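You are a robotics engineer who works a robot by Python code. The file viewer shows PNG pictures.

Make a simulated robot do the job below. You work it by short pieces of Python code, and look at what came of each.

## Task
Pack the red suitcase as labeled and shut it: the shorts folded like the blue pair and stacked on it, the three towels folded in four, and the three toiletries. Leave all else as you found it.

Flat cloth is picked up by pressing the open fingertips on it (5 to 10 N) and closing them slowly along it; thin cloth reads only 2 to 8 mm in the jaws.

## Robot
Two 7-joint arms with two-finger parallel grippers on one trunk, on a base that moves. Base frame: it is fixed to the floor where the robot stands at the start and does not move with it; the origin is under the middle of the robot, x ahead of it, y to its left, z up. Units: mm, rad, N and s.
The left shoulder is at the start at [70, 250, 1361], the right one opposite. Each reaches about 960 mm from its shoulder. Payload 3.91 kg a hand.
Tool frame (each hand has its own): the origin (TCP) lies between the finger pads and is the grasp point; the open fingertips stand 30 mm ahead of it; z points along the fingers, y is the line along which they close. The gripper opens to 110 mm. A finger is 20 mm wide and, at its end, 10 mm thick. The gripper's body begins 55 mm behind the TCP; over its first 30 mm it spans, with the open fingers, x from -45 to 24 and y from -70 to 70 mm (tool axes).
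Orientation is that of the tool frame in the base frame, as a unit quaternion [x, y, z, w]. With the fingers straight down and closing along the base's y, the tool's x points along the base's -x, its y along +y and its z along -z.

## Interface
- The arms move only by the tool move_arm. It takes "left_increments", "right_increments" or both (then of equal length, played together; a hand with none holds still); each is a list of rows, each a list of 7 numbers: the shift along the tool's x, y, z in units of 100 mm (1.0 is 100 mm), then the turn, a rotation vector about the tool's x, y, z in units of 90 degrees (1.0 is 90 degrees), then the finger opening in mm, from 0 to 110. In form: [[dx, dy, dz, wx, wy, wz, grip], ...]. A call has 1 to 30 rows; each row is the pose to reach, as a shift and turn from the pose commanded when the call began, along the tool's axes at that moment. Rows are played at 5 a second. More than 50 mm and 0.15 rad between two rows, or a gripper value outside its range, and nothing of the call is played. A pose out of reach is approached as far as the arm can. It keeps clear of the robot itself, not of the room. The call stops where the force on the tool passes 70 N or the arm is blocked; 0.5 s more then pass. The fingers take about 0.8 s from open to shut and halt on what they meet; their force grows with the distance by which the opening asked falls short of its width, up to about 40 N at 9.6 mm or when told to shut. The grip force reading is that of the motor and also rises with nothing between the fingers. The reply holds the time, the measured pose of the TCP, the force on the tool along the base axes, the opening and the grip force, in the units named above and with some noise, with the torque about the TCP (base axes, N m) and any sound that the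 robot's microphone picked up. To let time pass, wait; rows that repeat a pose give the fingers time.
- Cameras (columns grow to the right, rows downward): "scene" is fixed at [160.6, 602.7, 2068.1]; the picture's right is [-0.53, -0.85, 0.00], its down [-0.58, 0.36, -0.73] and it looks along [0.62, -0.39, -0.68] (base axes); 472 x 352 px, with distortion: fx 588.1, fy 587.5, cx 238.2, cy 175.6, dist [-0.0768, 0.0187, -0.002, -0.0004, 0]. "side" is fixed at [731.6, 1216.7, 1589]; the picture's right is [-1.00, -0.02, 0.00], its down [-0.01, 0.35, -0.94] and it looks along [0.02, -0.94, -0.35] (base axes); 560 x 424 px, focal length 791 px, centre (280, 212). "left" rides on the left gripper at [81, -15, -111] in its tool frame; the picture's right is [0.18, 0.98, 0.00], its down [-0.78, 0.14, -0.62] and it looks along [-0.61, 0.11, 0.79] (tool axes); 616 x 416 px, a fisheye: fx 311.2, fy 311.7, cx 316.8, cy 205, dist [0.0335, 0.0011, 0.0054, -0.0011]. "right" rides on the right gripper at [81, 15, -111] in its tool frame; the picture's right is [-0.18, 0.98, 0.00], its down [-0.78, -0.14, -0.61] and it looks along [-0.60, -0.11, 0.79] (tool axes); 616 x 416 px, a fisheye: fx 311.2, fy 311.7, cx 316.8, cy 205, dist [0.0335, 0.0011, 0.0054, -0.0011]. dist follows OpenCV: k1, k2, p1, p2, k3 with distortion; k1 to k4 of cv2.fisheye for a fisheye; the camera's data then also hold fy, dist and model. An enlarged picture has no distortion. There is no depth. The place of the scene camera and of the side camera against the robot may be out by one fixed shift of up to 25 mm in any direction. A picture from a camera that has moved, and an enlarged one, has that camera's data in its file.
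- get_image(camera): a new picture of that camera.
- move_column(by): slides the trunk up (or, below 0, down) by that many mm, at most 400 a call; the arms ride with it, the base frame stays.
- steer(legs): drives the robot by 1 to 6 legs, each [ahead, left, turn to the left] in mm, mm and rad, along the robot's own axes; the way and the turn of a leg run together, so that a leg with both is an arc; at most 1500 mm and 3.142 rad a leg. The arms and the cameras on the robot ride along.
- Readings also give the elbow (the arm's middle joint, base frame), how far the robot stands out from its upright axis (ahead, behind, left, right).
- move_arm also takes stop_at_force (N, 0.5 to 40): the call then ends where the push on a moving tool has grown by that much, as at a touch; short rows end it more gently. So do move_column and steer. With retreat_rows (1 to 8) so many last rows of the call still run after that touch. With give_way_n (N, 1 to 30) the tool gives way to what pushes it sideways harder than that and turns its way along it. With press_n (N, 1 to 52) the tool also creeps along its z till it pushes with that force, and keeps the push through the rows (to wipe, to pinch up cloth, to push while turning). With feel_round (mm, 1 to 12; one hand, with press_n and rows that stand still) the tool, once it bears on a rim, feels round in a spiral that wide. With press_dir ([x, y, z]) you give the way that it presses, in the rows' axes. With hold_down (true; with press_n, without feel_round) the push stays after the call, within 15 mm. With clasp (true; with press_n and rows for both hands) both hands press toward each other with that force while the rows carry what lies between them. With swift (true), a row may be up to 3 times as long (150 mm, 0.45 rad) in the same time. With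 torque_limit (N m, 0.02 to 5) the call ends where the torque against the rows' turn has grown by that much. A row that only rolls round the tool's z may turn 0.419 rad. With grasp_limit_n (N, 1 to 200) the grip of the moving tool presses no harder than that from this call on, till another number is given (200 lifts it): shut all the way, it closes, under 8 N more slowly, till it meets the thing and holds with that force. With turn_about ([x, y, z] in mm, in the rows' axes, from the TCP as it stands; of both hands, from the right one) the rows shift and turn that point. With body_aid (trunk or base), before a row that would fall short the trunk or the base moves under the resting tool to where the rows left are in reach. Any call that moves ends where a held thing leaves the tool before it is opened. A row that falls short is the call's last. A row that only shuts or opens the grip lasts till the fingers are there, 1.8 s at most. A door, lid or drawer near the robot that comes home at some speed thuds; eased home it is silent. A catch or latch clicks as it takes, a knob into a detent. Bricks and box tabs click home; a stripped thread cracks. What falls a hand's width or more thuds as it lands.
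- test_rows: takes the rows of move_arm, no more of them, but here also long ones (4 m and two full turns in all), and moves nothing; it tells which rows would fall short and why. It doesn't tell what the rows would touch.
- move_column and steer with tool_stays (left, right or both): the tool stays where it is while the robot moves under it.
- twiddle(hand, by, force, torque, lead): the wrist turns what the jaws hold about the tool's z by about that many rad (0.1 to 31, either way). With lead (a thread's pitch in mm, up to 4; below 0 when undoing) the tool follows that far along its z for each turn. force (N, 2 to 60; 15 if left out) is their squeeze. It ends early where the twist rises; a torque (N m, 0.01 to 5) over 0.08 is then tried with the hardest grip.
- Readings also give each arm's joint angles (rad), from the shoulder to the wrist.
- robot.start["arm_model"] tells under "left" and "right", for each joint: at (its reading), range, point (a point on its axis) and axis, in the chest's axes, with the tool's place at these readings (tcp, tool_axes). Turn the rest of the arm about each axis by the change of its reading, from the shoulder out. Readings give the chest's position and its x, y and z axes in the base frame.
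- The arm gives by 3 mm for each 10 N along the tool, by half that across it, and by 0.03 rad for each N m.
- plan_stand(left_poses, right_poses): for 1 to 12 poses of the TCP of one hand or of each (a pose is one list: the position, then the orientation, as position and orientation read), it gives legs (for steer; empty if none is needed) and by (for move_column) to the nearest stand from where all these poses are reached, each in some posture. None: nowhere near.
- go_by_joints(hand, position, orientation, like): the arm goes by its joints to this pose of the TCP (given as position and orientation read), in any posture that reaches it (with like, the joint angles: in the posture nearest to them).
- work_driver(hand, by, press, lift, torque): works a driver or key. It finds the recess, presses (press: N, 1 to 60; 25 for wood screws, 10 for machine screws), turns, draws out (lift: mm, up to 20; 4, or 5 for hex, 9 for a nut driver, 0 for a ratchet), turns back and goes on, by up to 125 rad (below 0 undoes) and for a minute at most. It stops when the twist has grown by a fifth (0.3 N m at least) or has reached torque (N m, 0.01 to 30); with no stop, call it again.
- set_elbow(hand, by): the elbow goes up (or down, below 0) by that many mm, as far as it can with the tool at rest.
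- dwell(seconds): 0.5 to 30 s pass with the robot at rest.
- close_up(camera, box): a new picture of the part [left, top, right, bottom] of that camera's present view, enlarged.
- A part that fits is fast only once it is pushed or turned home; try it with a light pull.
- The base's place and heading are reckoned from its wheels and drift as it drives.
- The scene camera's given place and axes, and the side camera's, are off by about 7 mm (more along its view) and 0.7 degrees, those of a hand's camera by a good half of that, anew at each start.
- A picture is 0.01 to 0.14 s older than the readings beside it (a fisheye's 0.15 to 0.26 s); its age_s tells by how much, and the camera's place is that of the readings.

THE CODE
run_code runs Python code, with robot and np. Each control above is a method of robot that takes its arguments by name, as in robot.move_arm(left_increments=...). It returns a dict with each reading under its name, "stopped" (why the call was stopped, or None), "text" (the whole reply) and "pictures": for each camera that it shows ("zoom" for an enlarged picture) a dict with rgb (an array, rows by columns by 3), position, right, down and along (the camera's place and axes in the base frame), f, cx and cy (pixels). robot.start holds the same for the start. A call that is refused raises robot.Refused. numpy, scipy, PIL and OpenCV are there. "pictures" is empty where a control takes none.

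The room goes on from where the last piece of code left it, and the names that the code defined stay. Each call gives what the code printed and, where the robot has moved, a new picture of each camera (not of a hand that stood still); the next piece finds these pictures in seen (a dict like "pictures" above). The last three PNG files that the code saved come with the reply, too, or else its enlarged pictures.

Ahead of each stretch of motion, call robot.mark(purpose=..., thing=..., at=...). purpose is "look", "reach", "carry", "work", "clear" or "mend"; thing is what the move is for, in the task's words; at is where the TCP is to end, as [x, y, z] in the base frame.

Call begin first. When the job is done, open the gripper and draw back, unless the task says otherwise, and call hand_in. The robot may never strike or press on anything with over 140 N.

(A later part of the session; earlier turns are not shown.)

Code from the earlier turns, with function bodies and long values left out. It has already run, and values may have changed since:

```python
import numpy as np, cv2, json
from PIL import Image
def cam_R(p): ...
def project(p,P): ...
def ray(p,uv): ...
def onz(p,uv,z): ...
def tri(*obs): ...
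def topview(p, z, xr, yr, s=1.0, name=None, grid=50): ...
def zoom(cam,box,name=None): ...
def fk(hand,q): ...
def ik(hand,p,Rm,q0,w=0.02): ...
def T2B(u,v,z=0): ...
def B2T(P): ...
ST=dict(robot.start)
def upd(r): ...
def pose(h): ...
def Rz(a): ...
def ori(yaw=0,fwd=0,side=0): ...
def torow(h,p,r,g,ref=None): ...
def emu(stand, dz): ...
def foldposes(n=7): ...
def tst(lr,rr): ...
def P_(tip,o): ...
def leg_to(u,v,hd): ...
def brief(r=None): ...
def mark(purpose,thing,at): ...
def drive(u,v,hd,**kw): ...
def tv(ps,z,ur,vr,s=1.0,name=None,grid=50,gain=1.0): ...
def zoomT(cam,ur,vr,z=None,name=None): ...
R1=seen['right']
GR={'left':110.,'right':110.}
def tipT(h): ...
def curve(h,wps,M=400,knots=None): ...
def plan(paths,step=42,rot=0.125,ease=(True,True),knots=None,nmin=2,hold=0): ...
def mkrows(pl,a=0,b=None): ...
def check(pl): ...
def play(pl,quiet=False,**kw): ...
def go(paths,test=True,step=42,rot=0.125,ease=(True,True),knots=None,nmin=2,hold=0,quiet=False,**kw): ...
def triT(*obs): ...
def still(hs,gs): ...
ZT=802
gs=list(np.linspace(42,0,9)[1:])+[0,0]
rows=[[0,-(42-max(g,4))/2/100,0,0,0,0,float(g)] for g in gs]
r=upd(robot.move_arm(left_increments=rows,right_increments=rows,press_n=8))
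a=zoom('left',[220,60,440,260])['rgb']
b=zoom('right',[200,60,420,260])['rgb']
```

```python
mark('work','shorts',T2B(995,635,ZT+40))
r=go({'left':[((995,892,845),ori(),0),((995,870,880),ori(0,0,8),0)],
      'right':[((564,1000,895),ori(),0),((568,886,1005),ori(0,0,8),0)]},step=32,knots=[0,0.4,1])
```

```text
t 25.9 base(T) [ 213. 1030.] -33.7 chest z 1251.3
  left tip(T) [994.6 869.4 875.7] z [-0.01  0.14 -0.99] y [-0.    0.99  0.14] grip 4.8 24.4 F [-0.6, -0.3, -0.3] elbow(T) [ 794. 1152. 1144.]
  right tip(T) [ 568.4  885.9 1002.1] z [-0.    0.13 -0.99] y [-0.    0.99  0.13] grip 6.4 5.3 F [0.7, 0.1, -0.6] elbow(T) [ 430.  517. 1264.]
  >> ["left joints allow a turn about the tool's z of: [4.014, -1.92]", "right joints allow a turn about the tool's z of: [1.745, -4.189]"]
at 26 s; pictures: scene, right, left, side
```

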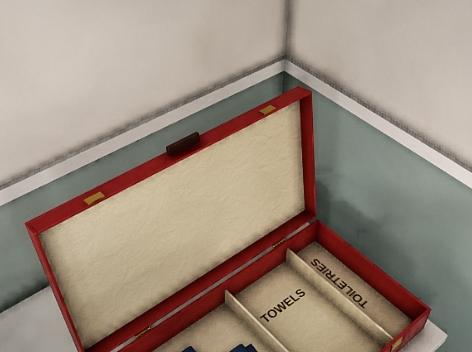

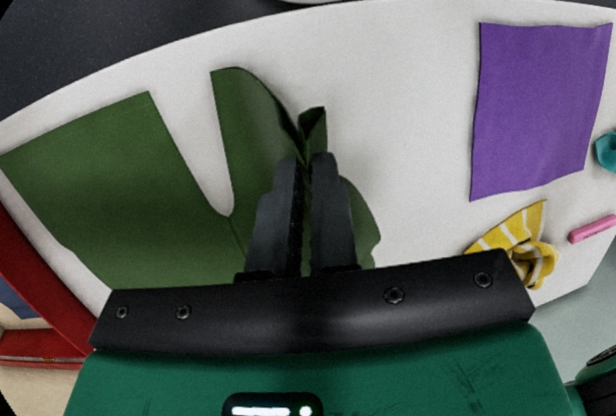

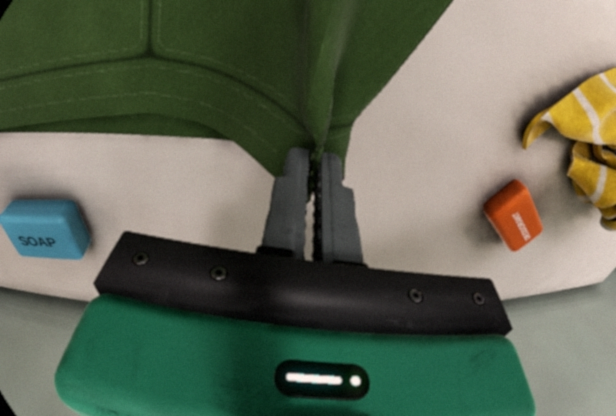

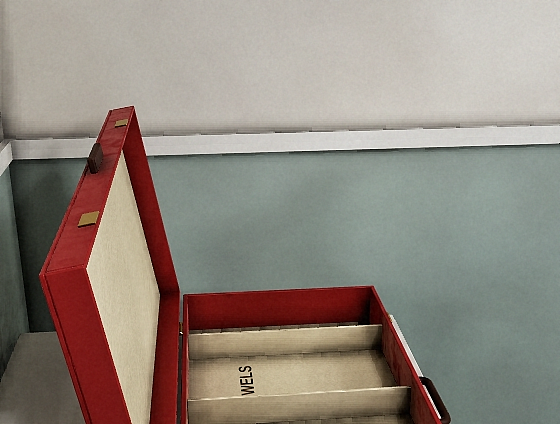

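```python
r=drive(213,822,-33.7)
```

```text
t 28.5 base(T) [214. 827.] -33.8 chest z 1251.1
  left tip(T) [994.8 663.9 876.3] z [-0.01  0.14 -0.99] y [-0.    0.99  0.14] grip 4.8 24.1 F [-0.8, 0.0, -0.7] elbow(T) [ 795.  945. 1144.]
  right tip(T) [ 567.6  680.6 1002.2] z [-0.01  0.13 -0.99] y [0.   0.99 0.13] grip 6.4 5.4 F [0.7, 0.5, -0.8] elbow(T) [ 429.  310. 1263.]
at 29 s; pictures: scene, right, left, side
```

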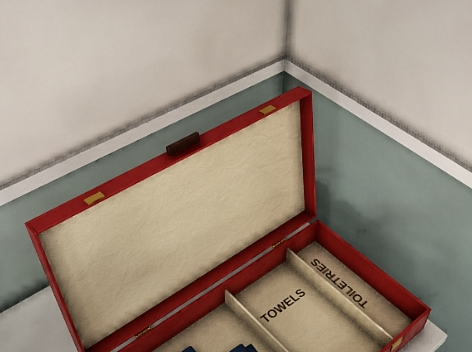

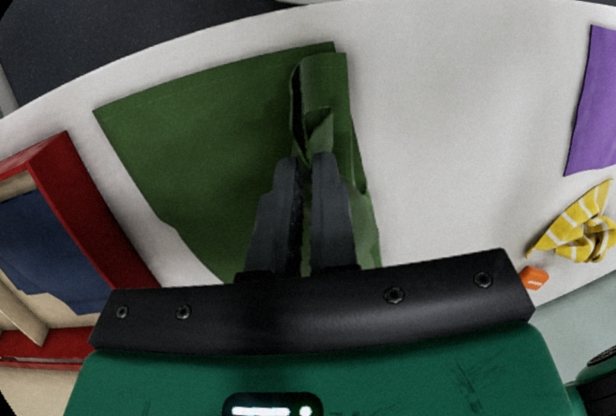

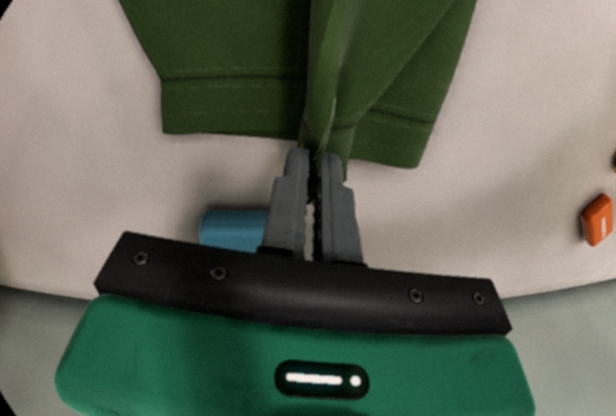

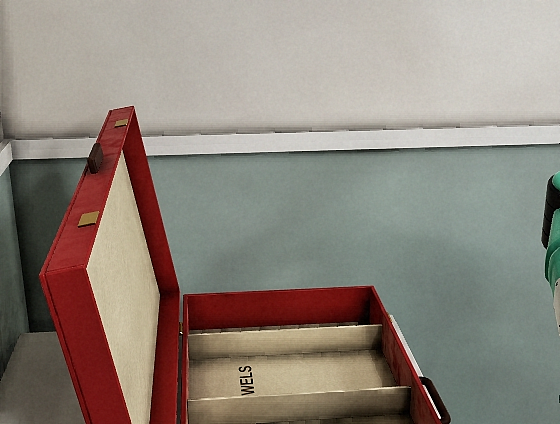

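```python
L3=seen['left']; R3=seen['right']
tv([L3],ZT+5,(850,1150),(450,900),2.2,'a.png',grid=25)
tv([R3],ZT+3,(480,830),(300,900),1.8,'b.png',grid=25)
zoom('right',[220,20,420,220],'c.png')
print(triT((R3,(67,131)),(R1,(211,140))))
```

```text
(array([546.5, 384.3, 796.2]), [1.4, 1.4])
at 29 s; pictures: a.png, b.png, c.png
```

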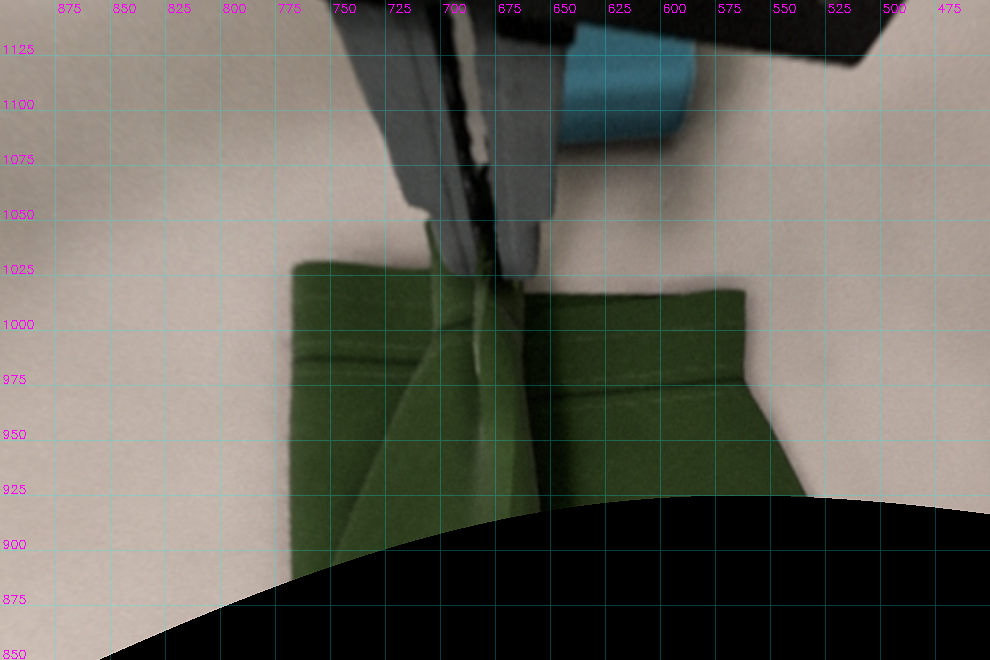

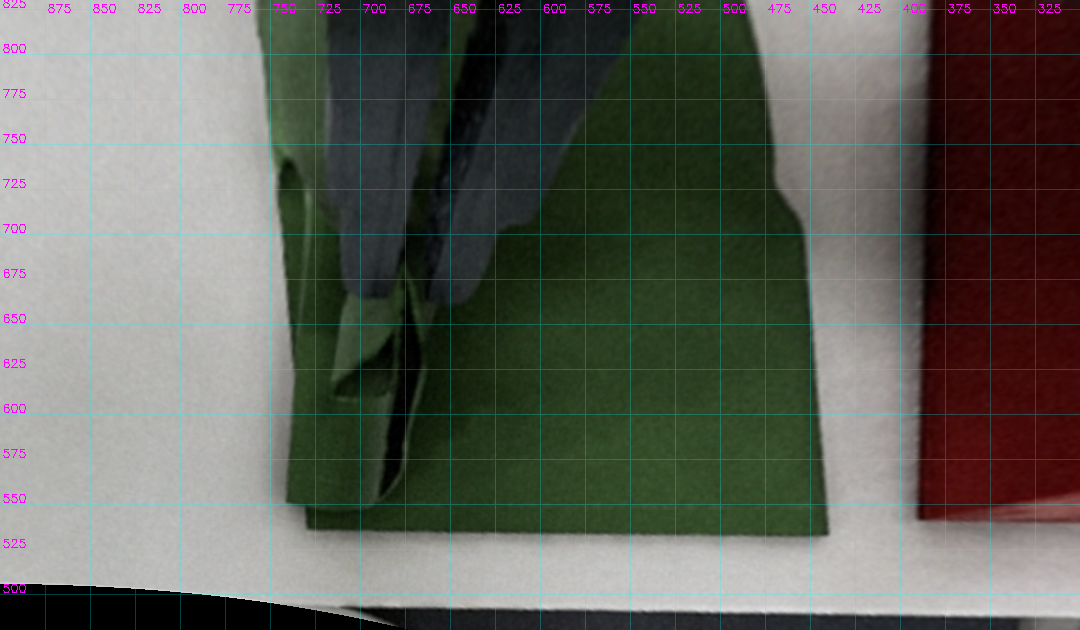

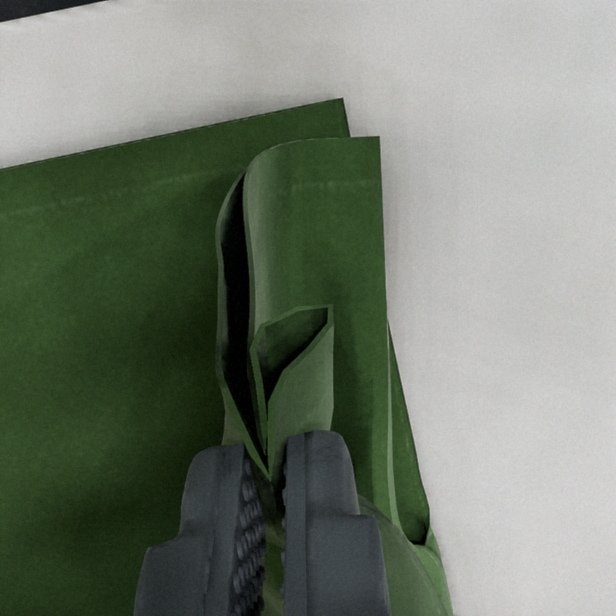

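```python
r=go({'left':[((994,640,860),ori(0,4,20),0),((993,624,824),ori(0,8,30),0)],
      'right':[((562,575,935),ori(0,0,14),0),((558,506,822),ori(0,0,20),0)]},step=32,knots=[0,0.5,1])
a=zoom('left',[160,0,460,260])['rgb']; b=zoom('right',[180,20,480,260])['rgb']
Image.fromarray(np.hstack([a,b])).save('a.png')
```

```text
t 31.7 base(T) [214. 828.] -33.8 chest z 1251.2
  left tip(T) [993.5 621.6 823.6] z [ 0.14  0.5  -0.86] y [-0.    0.86  0.5 ] grip 4.2 39.8 F [-1.8, -0.7, 0.4] elbow(T) [ 724.  779. 1127.]
  right tip(T) [558.  504.9 822. ] z [ 0.    0.35 -0.94] y [-0.01  0.94  0.35] grip 6.1 5.2 F [1.9, 1.0, 0.3] elbow(T) [ 275.  220. 1153.]
  >> ["left joints allow a turn about the tool's z of: [3.84, -2.094]", "right joints allow a turn about the tool's z of: [2.443, -3.491]"]
at 32 s; pictures: scene, right, left, side, a.png
```

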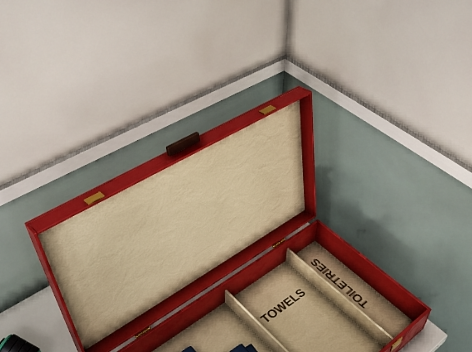

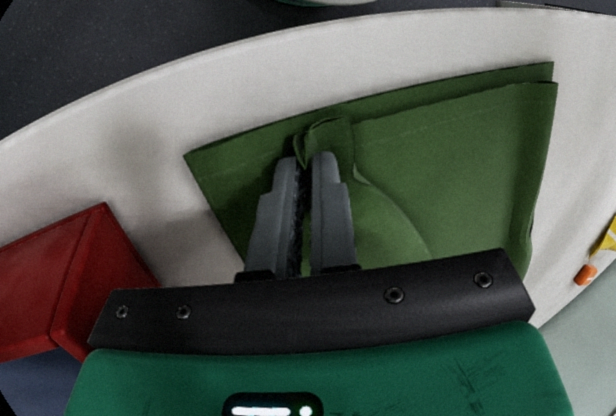

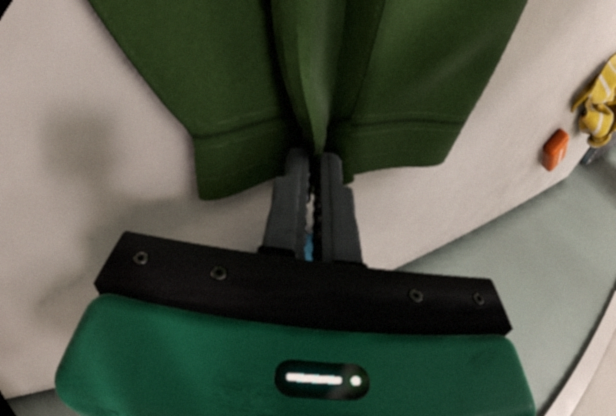

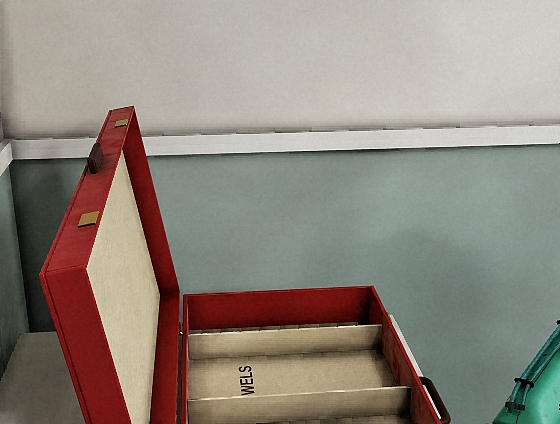

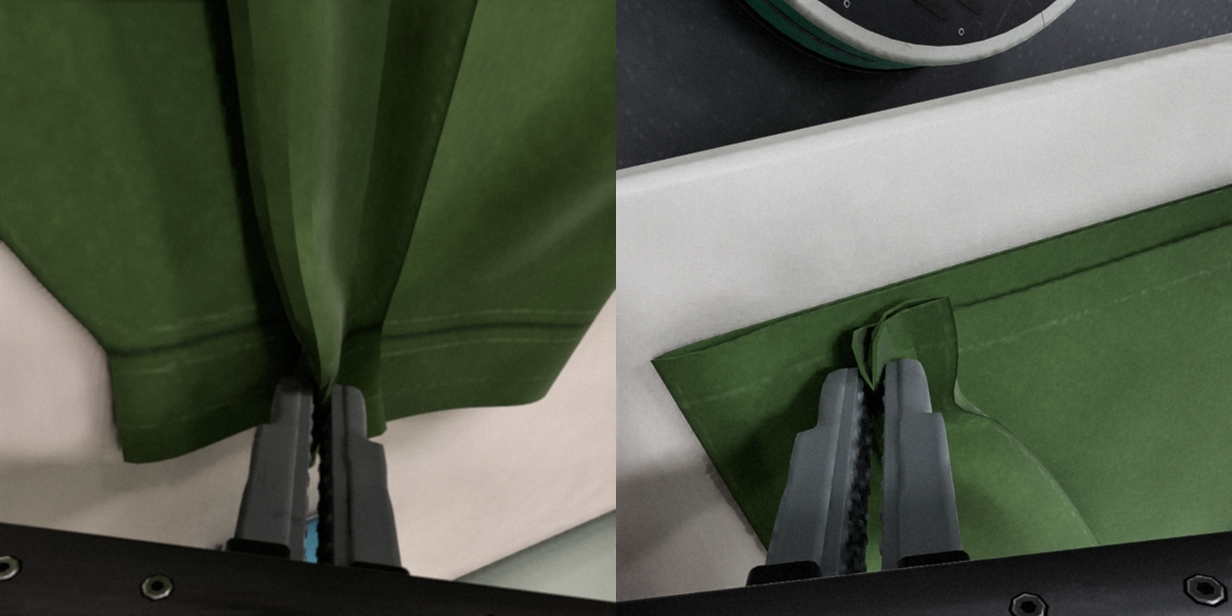

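```python
mark('clear','shorts',T2B(900,640,1030))
r=go({'left':[((993,614,828),None,26),((990,590,850),None,40),((900,640,1000),ori(0,0,0),60)],
      'right':[((558,502,828),None,26),((558,488,860),ori(0,0,15),40),((600,560,1000),ori(0,0,0),60)]},step=32,knots=[0,0.25,0.45,1],nmin=10)
```

```text
NOT PLAYED 10 rows: left hand would fall short: row 2 (row 2: the arm is stretched; short by 27.0 mm and 0.0 rad; another posture of the arm reaches the last pose)
Traceback (most recent call last):
  File "code23", line 3, in <module>
    r=go({'left':[((993,614,828),None,26),((990,590,850),None,40),((900,640,1000),ori(0,0,0),60)],
  File "code14", line 58, in go
    if 'every row is in reach' not in t: print('NOT PLAYED',t); raise RuntimeError('reach')
                                                                ^^^^^^^^^^^^^^^^^^^^^^^^^^^
RuntimeError: reach
at 32 s; pictures: scene, side
```

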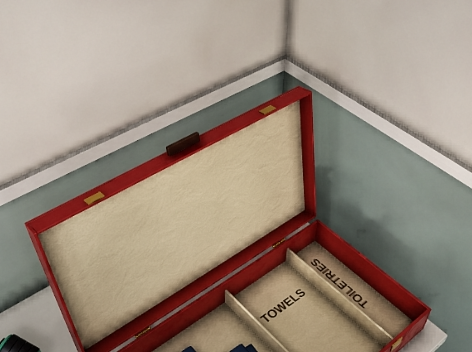

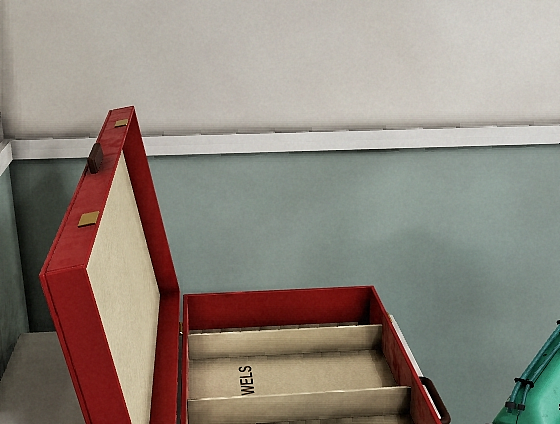

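```python
def plan(paths,step=42,rot=0.125,ease=(True,True),knots=None,nmin=2,hold=0,gstep=16):
    fs={h:curve(h,w,knots=knots) for h,w in paths.items()}
    s=np.linspace(0,1,601); c=np.zeros(600)
    for h,f in fs.items():
        p,o,g=f(s); c=np.maximum(c,np.maximum(np.linalg.norm(np.diff(p,axis=0),axis=1)/step,(o[:-1].inv()*o[1:]).magnitude()/rot))
        c=np.maximum(c,np.abs(np.diff(g))/gstep)
    cum=np.r_[0,np.cumsum(c+1e-9)]; tot=cum[-1]
    n=max(nmin,int(np.ceil(tot)))
    while True:
        w=np.ones(n)
        if ease[0] and n>2: w[0]=0.5
        if ease[1] and n>2:
            w[-1]=0.35
            if n>4: w[-2]=0.7
        if tot/w.sum()<=1.0: break
        n+=1
    ss=np.interp(np.cumsum(w)/w.sum()*tot,cum,s); ss[-1]=1
    out={}
    for h,f in fs.items():
        p,o,g=f(ss); out[h]=[(p[i],o[i],float(np.clip(g[i],0,110))) for i in range(n)]; out[h]+= [out[h][-1]]*hold
    return out
def go(paths,test=True,step=42,rot=0.125,ease=(True,True),knots=None,nmin=2,hold=0,quiet=False,gstep=16,**kw):
    pl=plan(paths,step,rot,ease,knots,nmin,hold,gstep)
    if test:
        t=check(pl)
        if 'every row is in reach' not in t: print('NOT PLAYED',t); raise RuntimeError('reach')
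    return play(pl,quiet,**kw)
r=go({'left':[((993,616,829),ori(0,9,26),28),((988,594,852),ori(0,12,14),40),((860,670,980),ori(0,0,0),50)],
      'right':[((558,502,828),None,28),((558,488,860),ori(0,0,15),40),((620,520,980),ori(0,0,0),50)]},step=36,knots=[0,0.25,0.45,1],gstep=10)
```

```text
t 34.6 base(T) [214. 828.] -33.8 chest z 1252.1
  left tip(T) [859.4 672.7 980.3] z [ 0.  0. -1.] y [0. 1. 0.] grip 49.3 0.1 F [0.1, 0.3, -0.3] elbow(T) [ 801. 1040. 1168.]
  right tip(T) [620.4 521.2 980.2] z [-0. -0. -1.] y [-0.  1. -0.] grip 49.0 0.1 F [-0.2, -0.1, -0.1] elbow(T) [ 367.  257. 1266.]
  >> ["left joints allow a turn about the tool's z of: [4.363, -1.571]", "right joints allow a turn about the tool's z of: [2.094, -3.84]"]
at 35 s; pictures: scene, right, left, side
```

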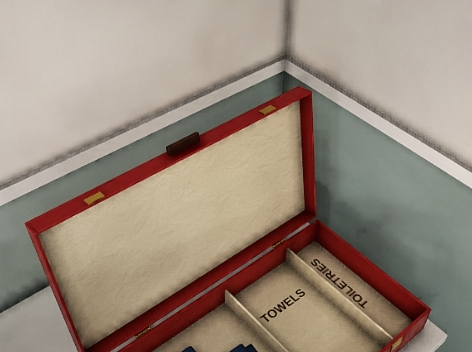

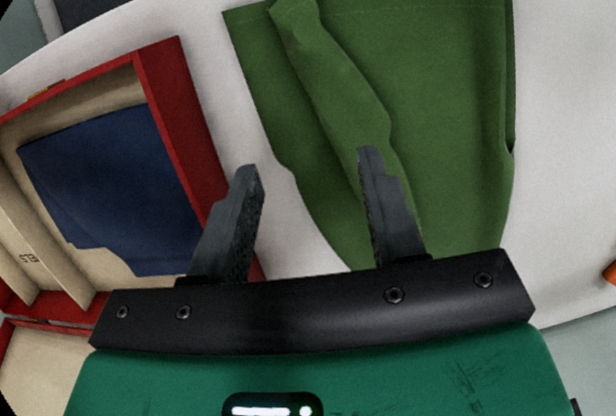

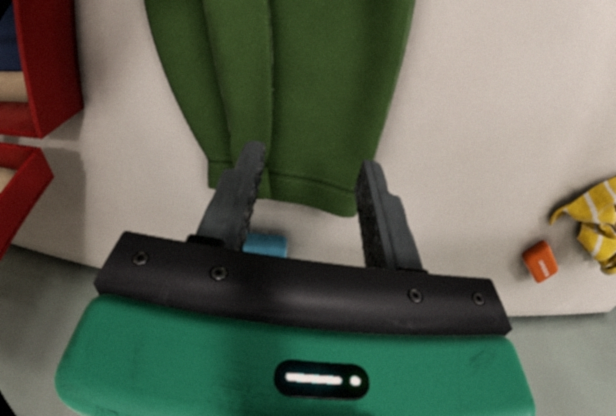

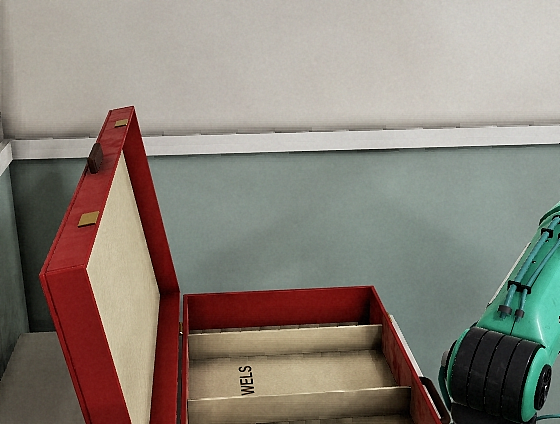

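```python
a=zoom('left',[100,0,460,200]); b=zoom('right',[200,0,540,280])
A=tv([a],ZT+12,(500,1100),(400,820),1.5,None,grid=25,gain=1.5); B=tv([b],ZT+12,(500,1100),(400,820),1.5,None,grid=25,gain=1.5)
Image.fromarray(np.hstack([A,B])).save('a.png')
Image.fromarray(np.clip(np.hstack([a['rgb'],b['rgb']])*1.5,0,255).astype(np.uint8)).save('b.png')
```

```text
at 35 s; pictures: a.png, b.png
```

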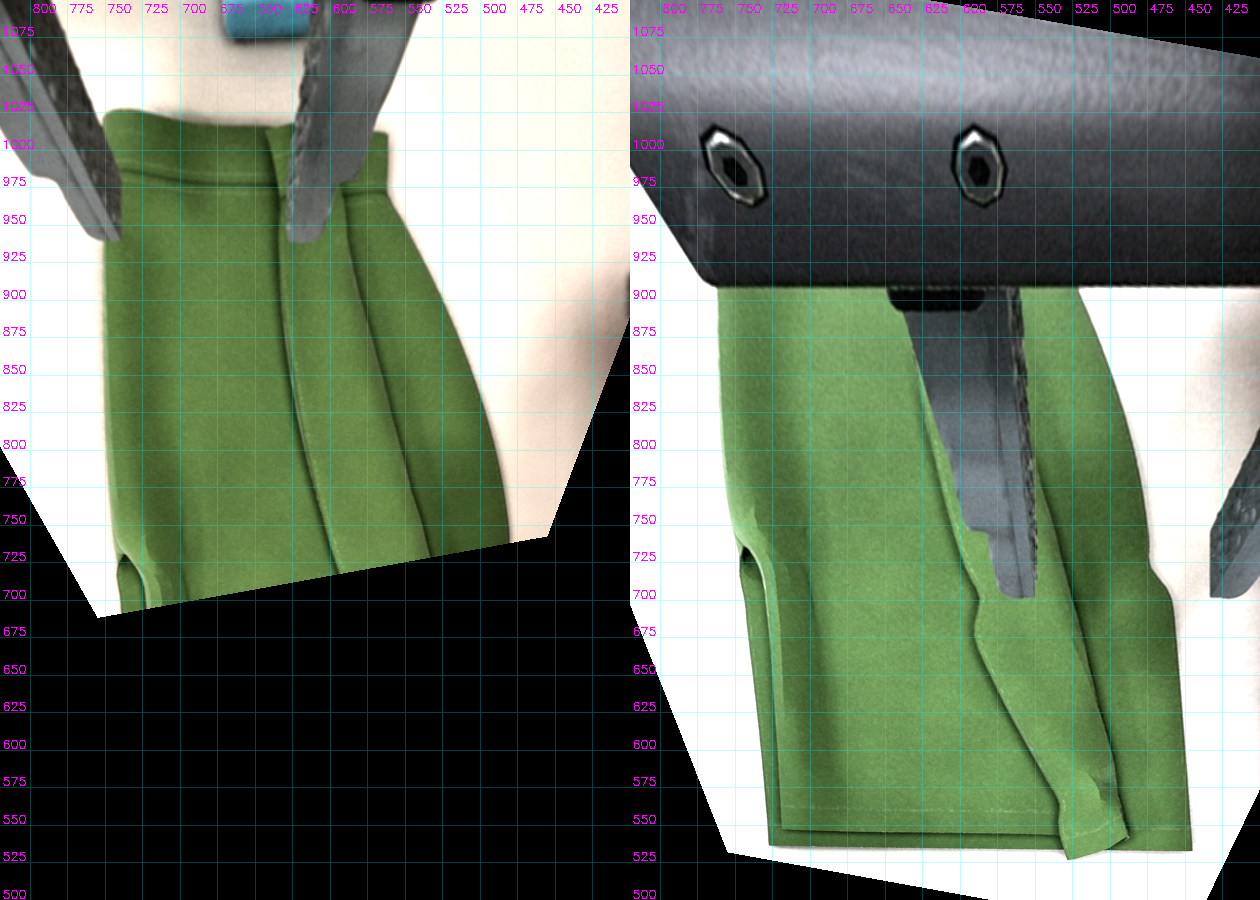

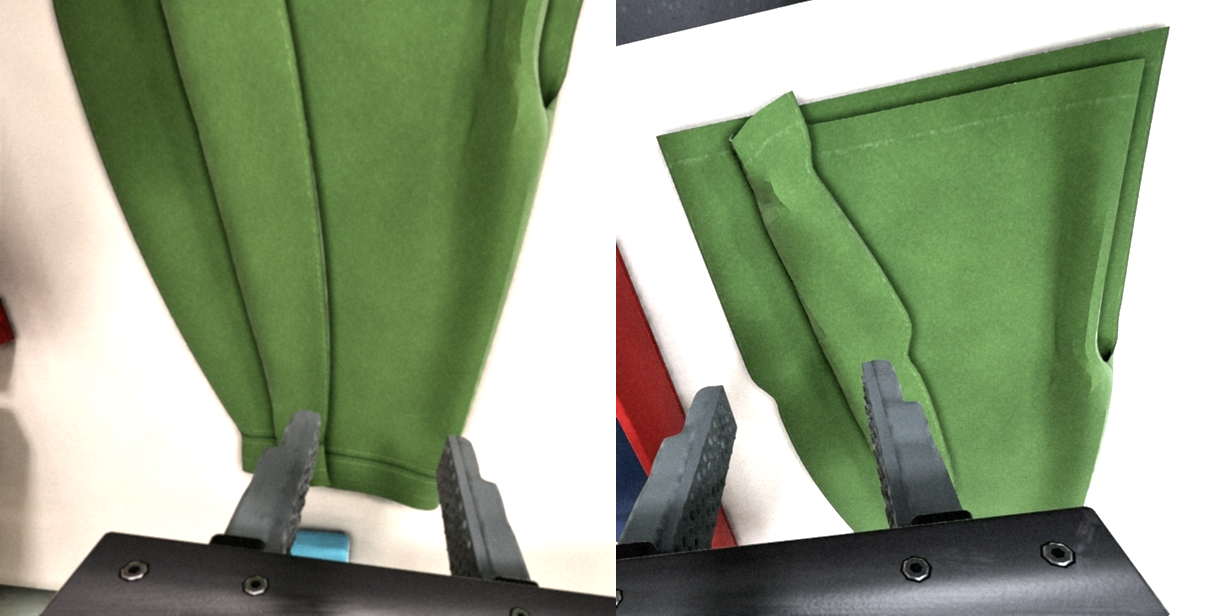

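```python
mark('mend','shorts',T2B(910,660,ZT+38))
r=go({'left':[((900,662,900),ori(-70),100),((910,660,ZT+18),ori(-85),110)],
      'right':[((642,580,900),ori(-55),100),((650,598,ZT+18),ori(-68),110)]},knots=[0,0.7,1])
F0={h:np.array(ST[h+'_wrist_force']) for h in GR}
r=upd(robot.move_arm(**still(['left','right'],[110]*12),press_n=4)); brief(r)
```

```text
t 38.0 base(T) [214. 828.] -33.8 chest z 1251.1
  left tip(T) [909.4 659.5 819.3] z [-0.01 -0.   -1.  ] y [ 1.    0.09 -0.01] grip 108.2 0.1 F [0.0, 0.4, 0.1] elbow(T) [ 791. 1005. 1121.]
  right tip(T) [650.8 598.6 819. ] z [ 0. -0. -1.] y [0.93 0.37 0.  ] grip 108.8 0.1 F [-0.1, 0.0, -0.2] elbow(T) [ 427.  325. 1157.]
  >> ["left joints allow a turn about the tool's z of: [2.793, -3.316]", "right joints allow a turn about the tool's z of: [0.873, -5.061]"]
t 40.5 base(T) [214. 828.] -33.8 chest z 1251.3
  left tip(T) [910.  659.8 808.5] z [ 0. -0. -1.] y [1.   0.09 0.  ] grip 108.5 0.2 F [-0.2, 0.7, 4.1] elbow(T) [ 789. 1003. 1116.]
  right tip(T) [651.1 597.9 807.9] z [ 0.01  0.   -1.  ] y [0.93 0.37 0.01] grip 109.1 0.2 F [0.6, -0.6, 4.2] elbow(T) [ 426.  327. 1150.]
at 41 s; pictures: scene, right, left, side
```

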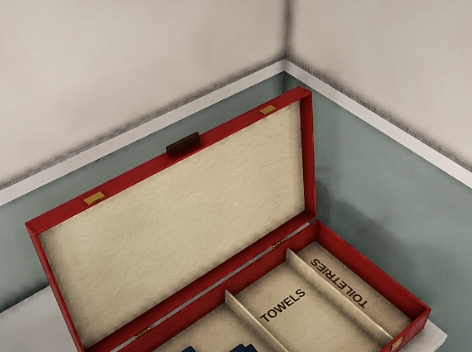

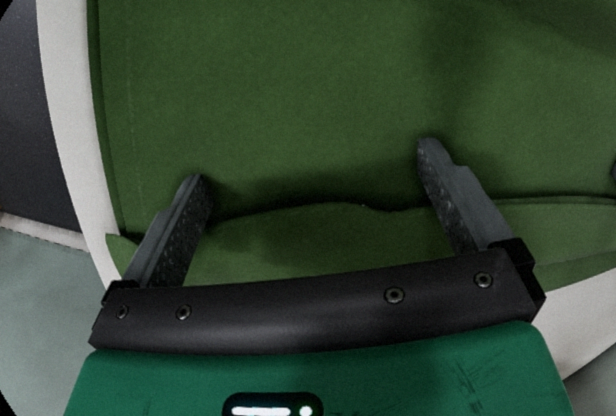

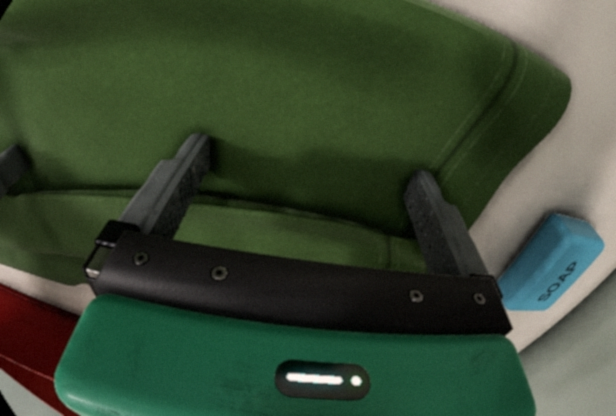

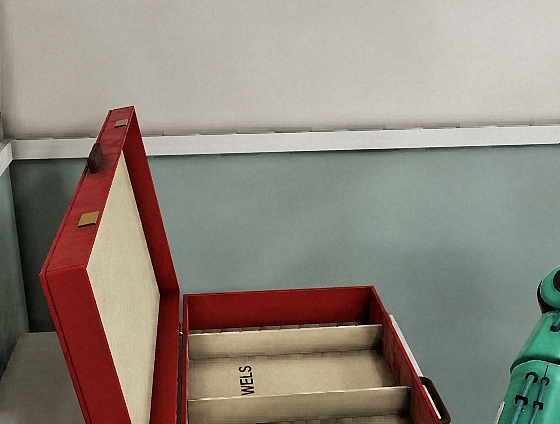

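```python
mark('mend','shorts',T2B(915,520,ZT+40))
r=go({'left':[((910,656,811.5),None,110),((912,595,811.5),ori(-78),110)],
      'right':[((651,594,811),None,110),((646,530,811),ori(-75),110)]},knots=[0,0.15,1],step=14)
```

```text
t 42.3 base(T) [214. 828.] -33.8 chest z 1250.6
  left tip(T) [911.1 594.8 810.4] z [-0.  0. -1.] y [ 0.98  0.2  -0.  ] grip 108.2 0.0 F [-0.3, 0.9, 0.5] elbow(T) [ 782.  937. 1110.]
  right tip(T) [646.1 530.  810.2] z [-0. -0. -1.] y [ 0.96  0.26 -0.  ] grip 109.1 0.1 F [-0.1, 0.8, 0.4] elbow(T) [ 393.  289. 1160.]
  >> ["left joints allow a turn about the tool's z of: [2.793, -3.142]", "right joints allow a turn about the tool's z of: [0.873, -5.061]"]
at 42 s; pictures: scene, right, left, side
```

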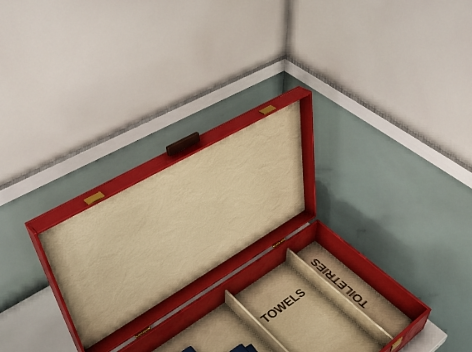

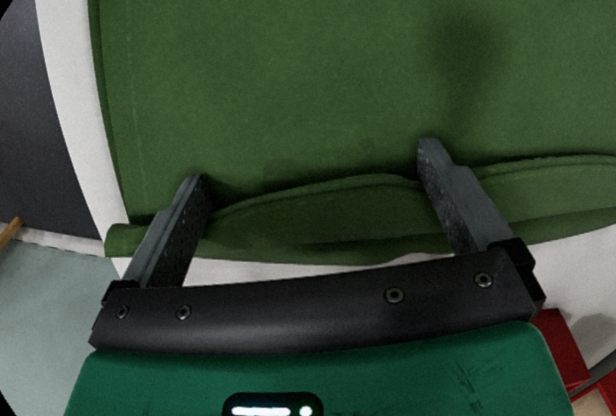

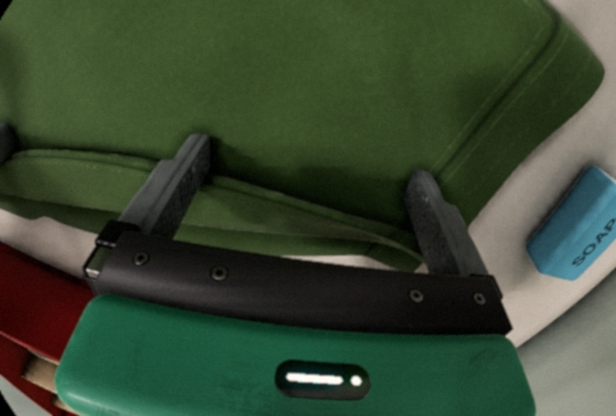

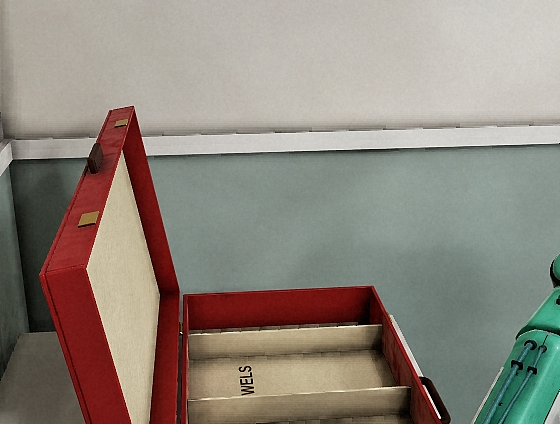

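```python
a=zoom('left',[100,0,600,260]); b=zoom('right',[60,0,560,280])
A=tv([a],ZT+10,(500,1150),(380,820),1.4,None,grid=25,gain=1.4); B=tv([b],ZT+10,(500,1150),(380,820),1.4,None,grid=25,gain=1.4)
Image.fromarray(np.hstack([A,B])).save('a.png')
```

```text
at 43 s; pictures: a.png
```

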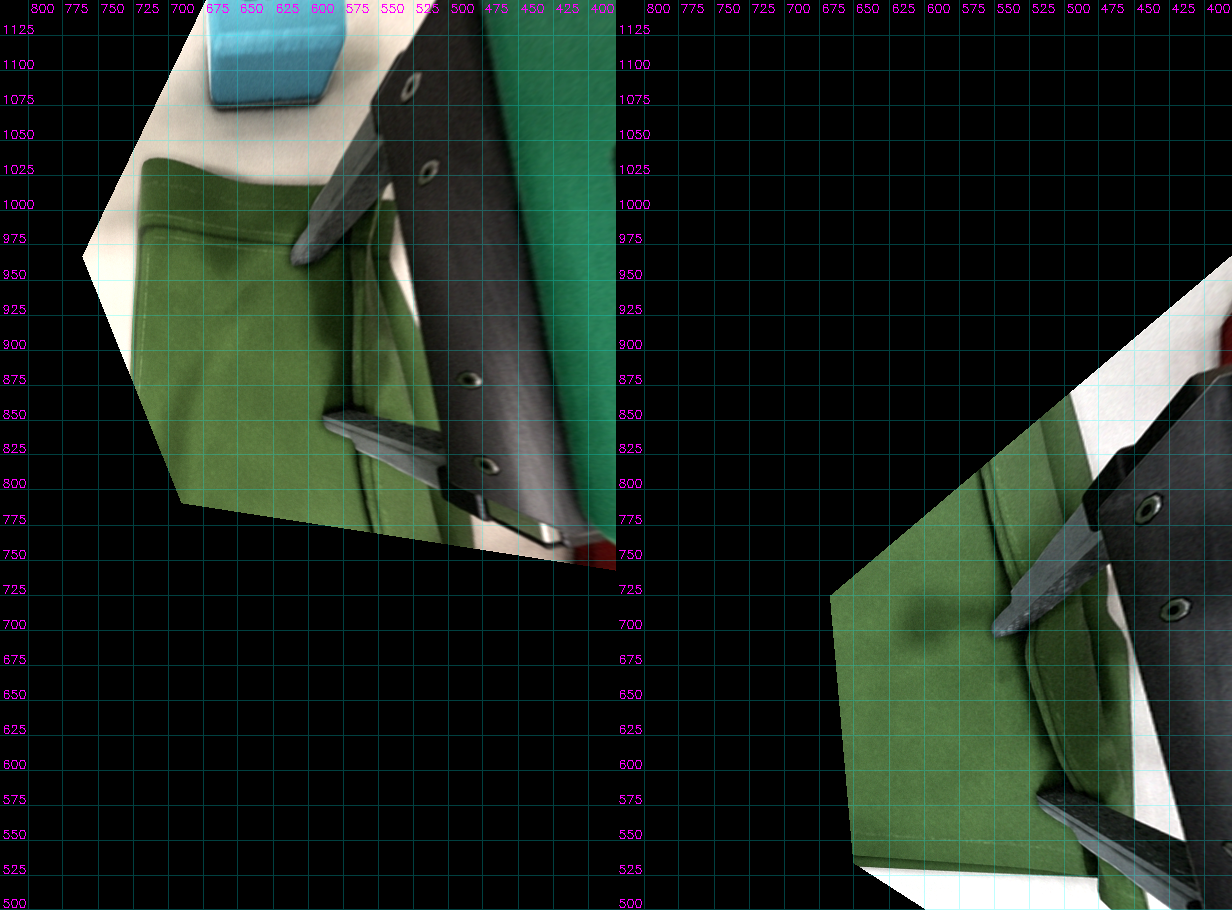

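```python
a=zoom('left',[120,80,500,300]); b=zoom('right',[100,80,500,300])
Image.fromarray(np.clip(np.hstack([a['rgb'],b['rgb']])*1.6,0,255).astype(np.uint8)).save('b.png')
a=zoom('left',[0,0,616,100]); b=zoom('right',[0,0,616,100])
A=tv([a],ZT+10,(500,1150),(380,820),1.4,None,grid=25,gain=1.4); B=tv([b],ZT+10,(500,1150),(380,820),1.4,None,grid=25,gain=1.4)
Image.fromarray(np.hstack([A,B])).save('a.png')
```

```text
at 43 s; pictures: b.png, a.png
```

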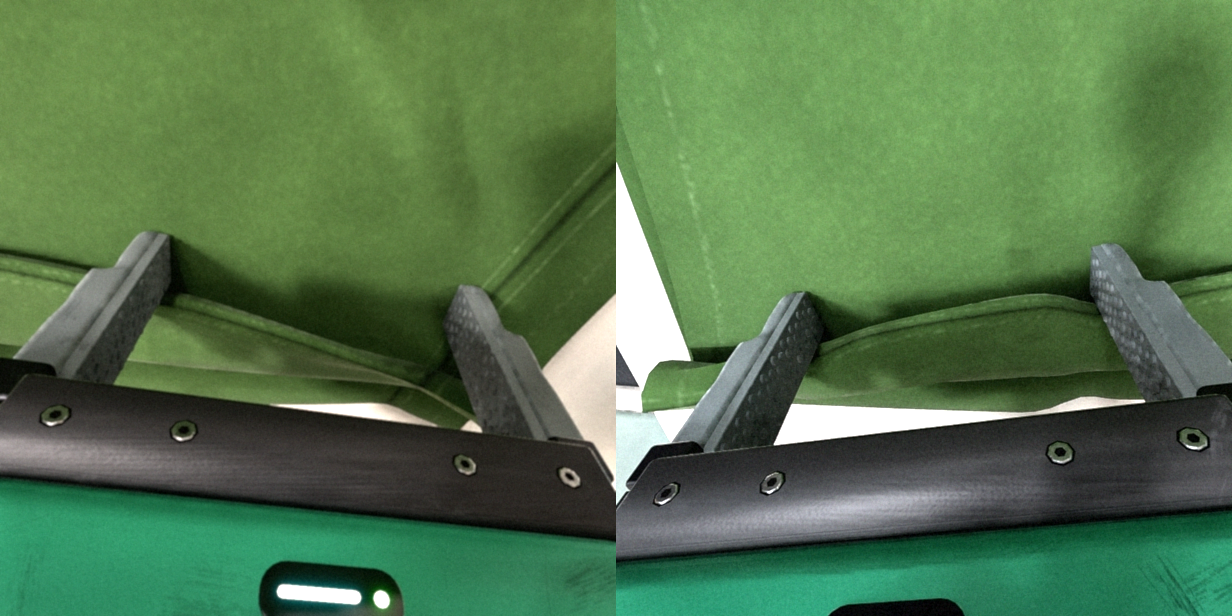

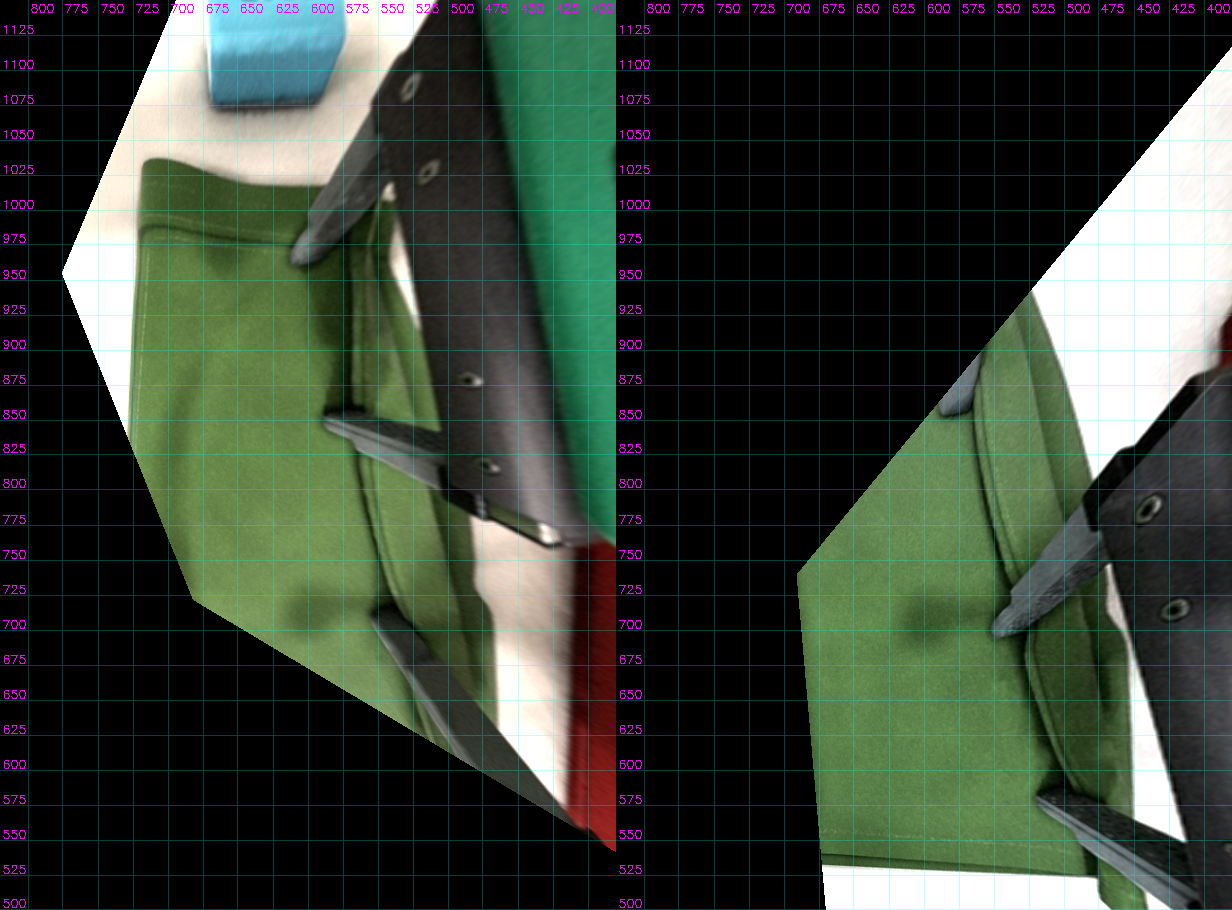

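```python
r=go({'left':[((911,590,814.5),ori(-78,0,2),110),((914,502,814.5),ori(-66,0,2),110),((900,495,850),ori(-66),110),((860,600,985),ori(-66),110)],
      'right':[((646,525,813.3),None,110),((640,440,813.3),ori(-82),110),((638,436,850),ori(-82),110),((625,470,985),ori(-70),110)]},knots=[0,0.05,0.55,0.7,1],step=22)
```

```text
t 46.1 base(T) [214. 828.] -33.8 chest z 1251.0
  left tip(T) [860.9 600.3 985.5] z [-0.   -0.01 -1.  ] y [ 0.91  0.41 -0.  ] grip 108.2 0.1 F [0.2, 0.0, -0.1] elbow(T) [ 804.  970. 1176.]
  right tip(T) [625.1 469.9 984.7] z [ 0. -0. -1.] y [0.94 0.34 0.  ] grip 108.8 0.0 F [0.1, -0.1, -0.2] elbow(T) [ 338.  237. 1257.]
  >> ["left joints allow a turn about the tool's z of: [3.316, -2.793]", "right joints allow a turn about the tool's z of: [1.047, -4.887]"]
at 46 s; pictures: scene, right, left, side
```

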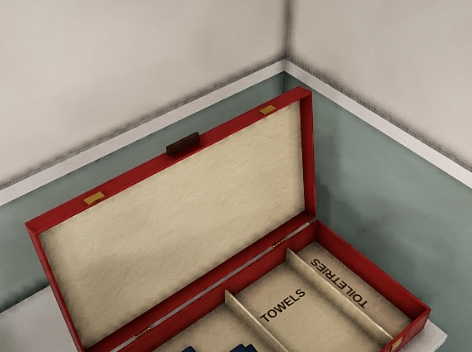

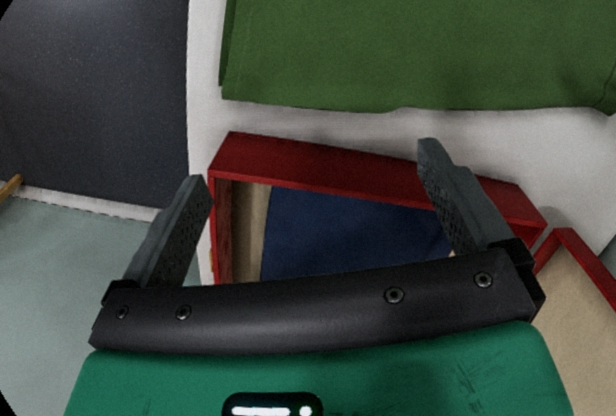

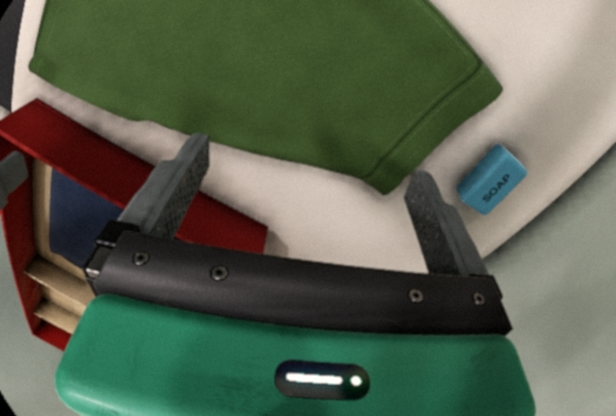

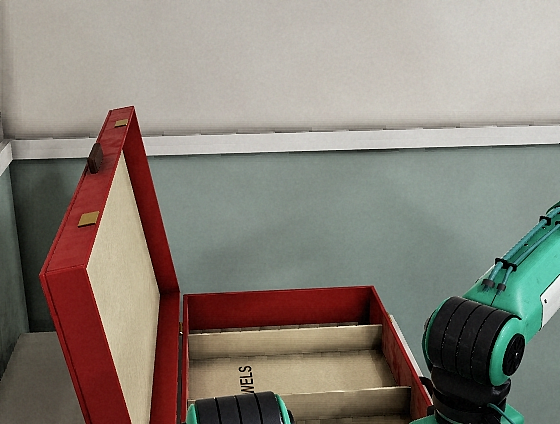

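```python
a=zoom('left',[20,0,520,60]); b=zoom('right',[180,0,616,40])
A=tv([a],ZT+6,(480,1100),(360,800),1.4,None,grid=25,gain=1.4); B=tv([b],ZT+6,(480,1100),(360,800),1.4,None,grid=25,gain=1.4)
Image.fromarray(np.hstack([A,B])).save('a.png')
a=zoom('left',[300,40,520,220]); b=zoom('right',[190,0,420,130])
Image.fromarray(np.clip(np.hstack([a['rgb'],b['rgb']])*1.6,0,255).astype(np.uint8)).save('b.png')
```

```text
at 46 s; pictures: a.png, b.png
```

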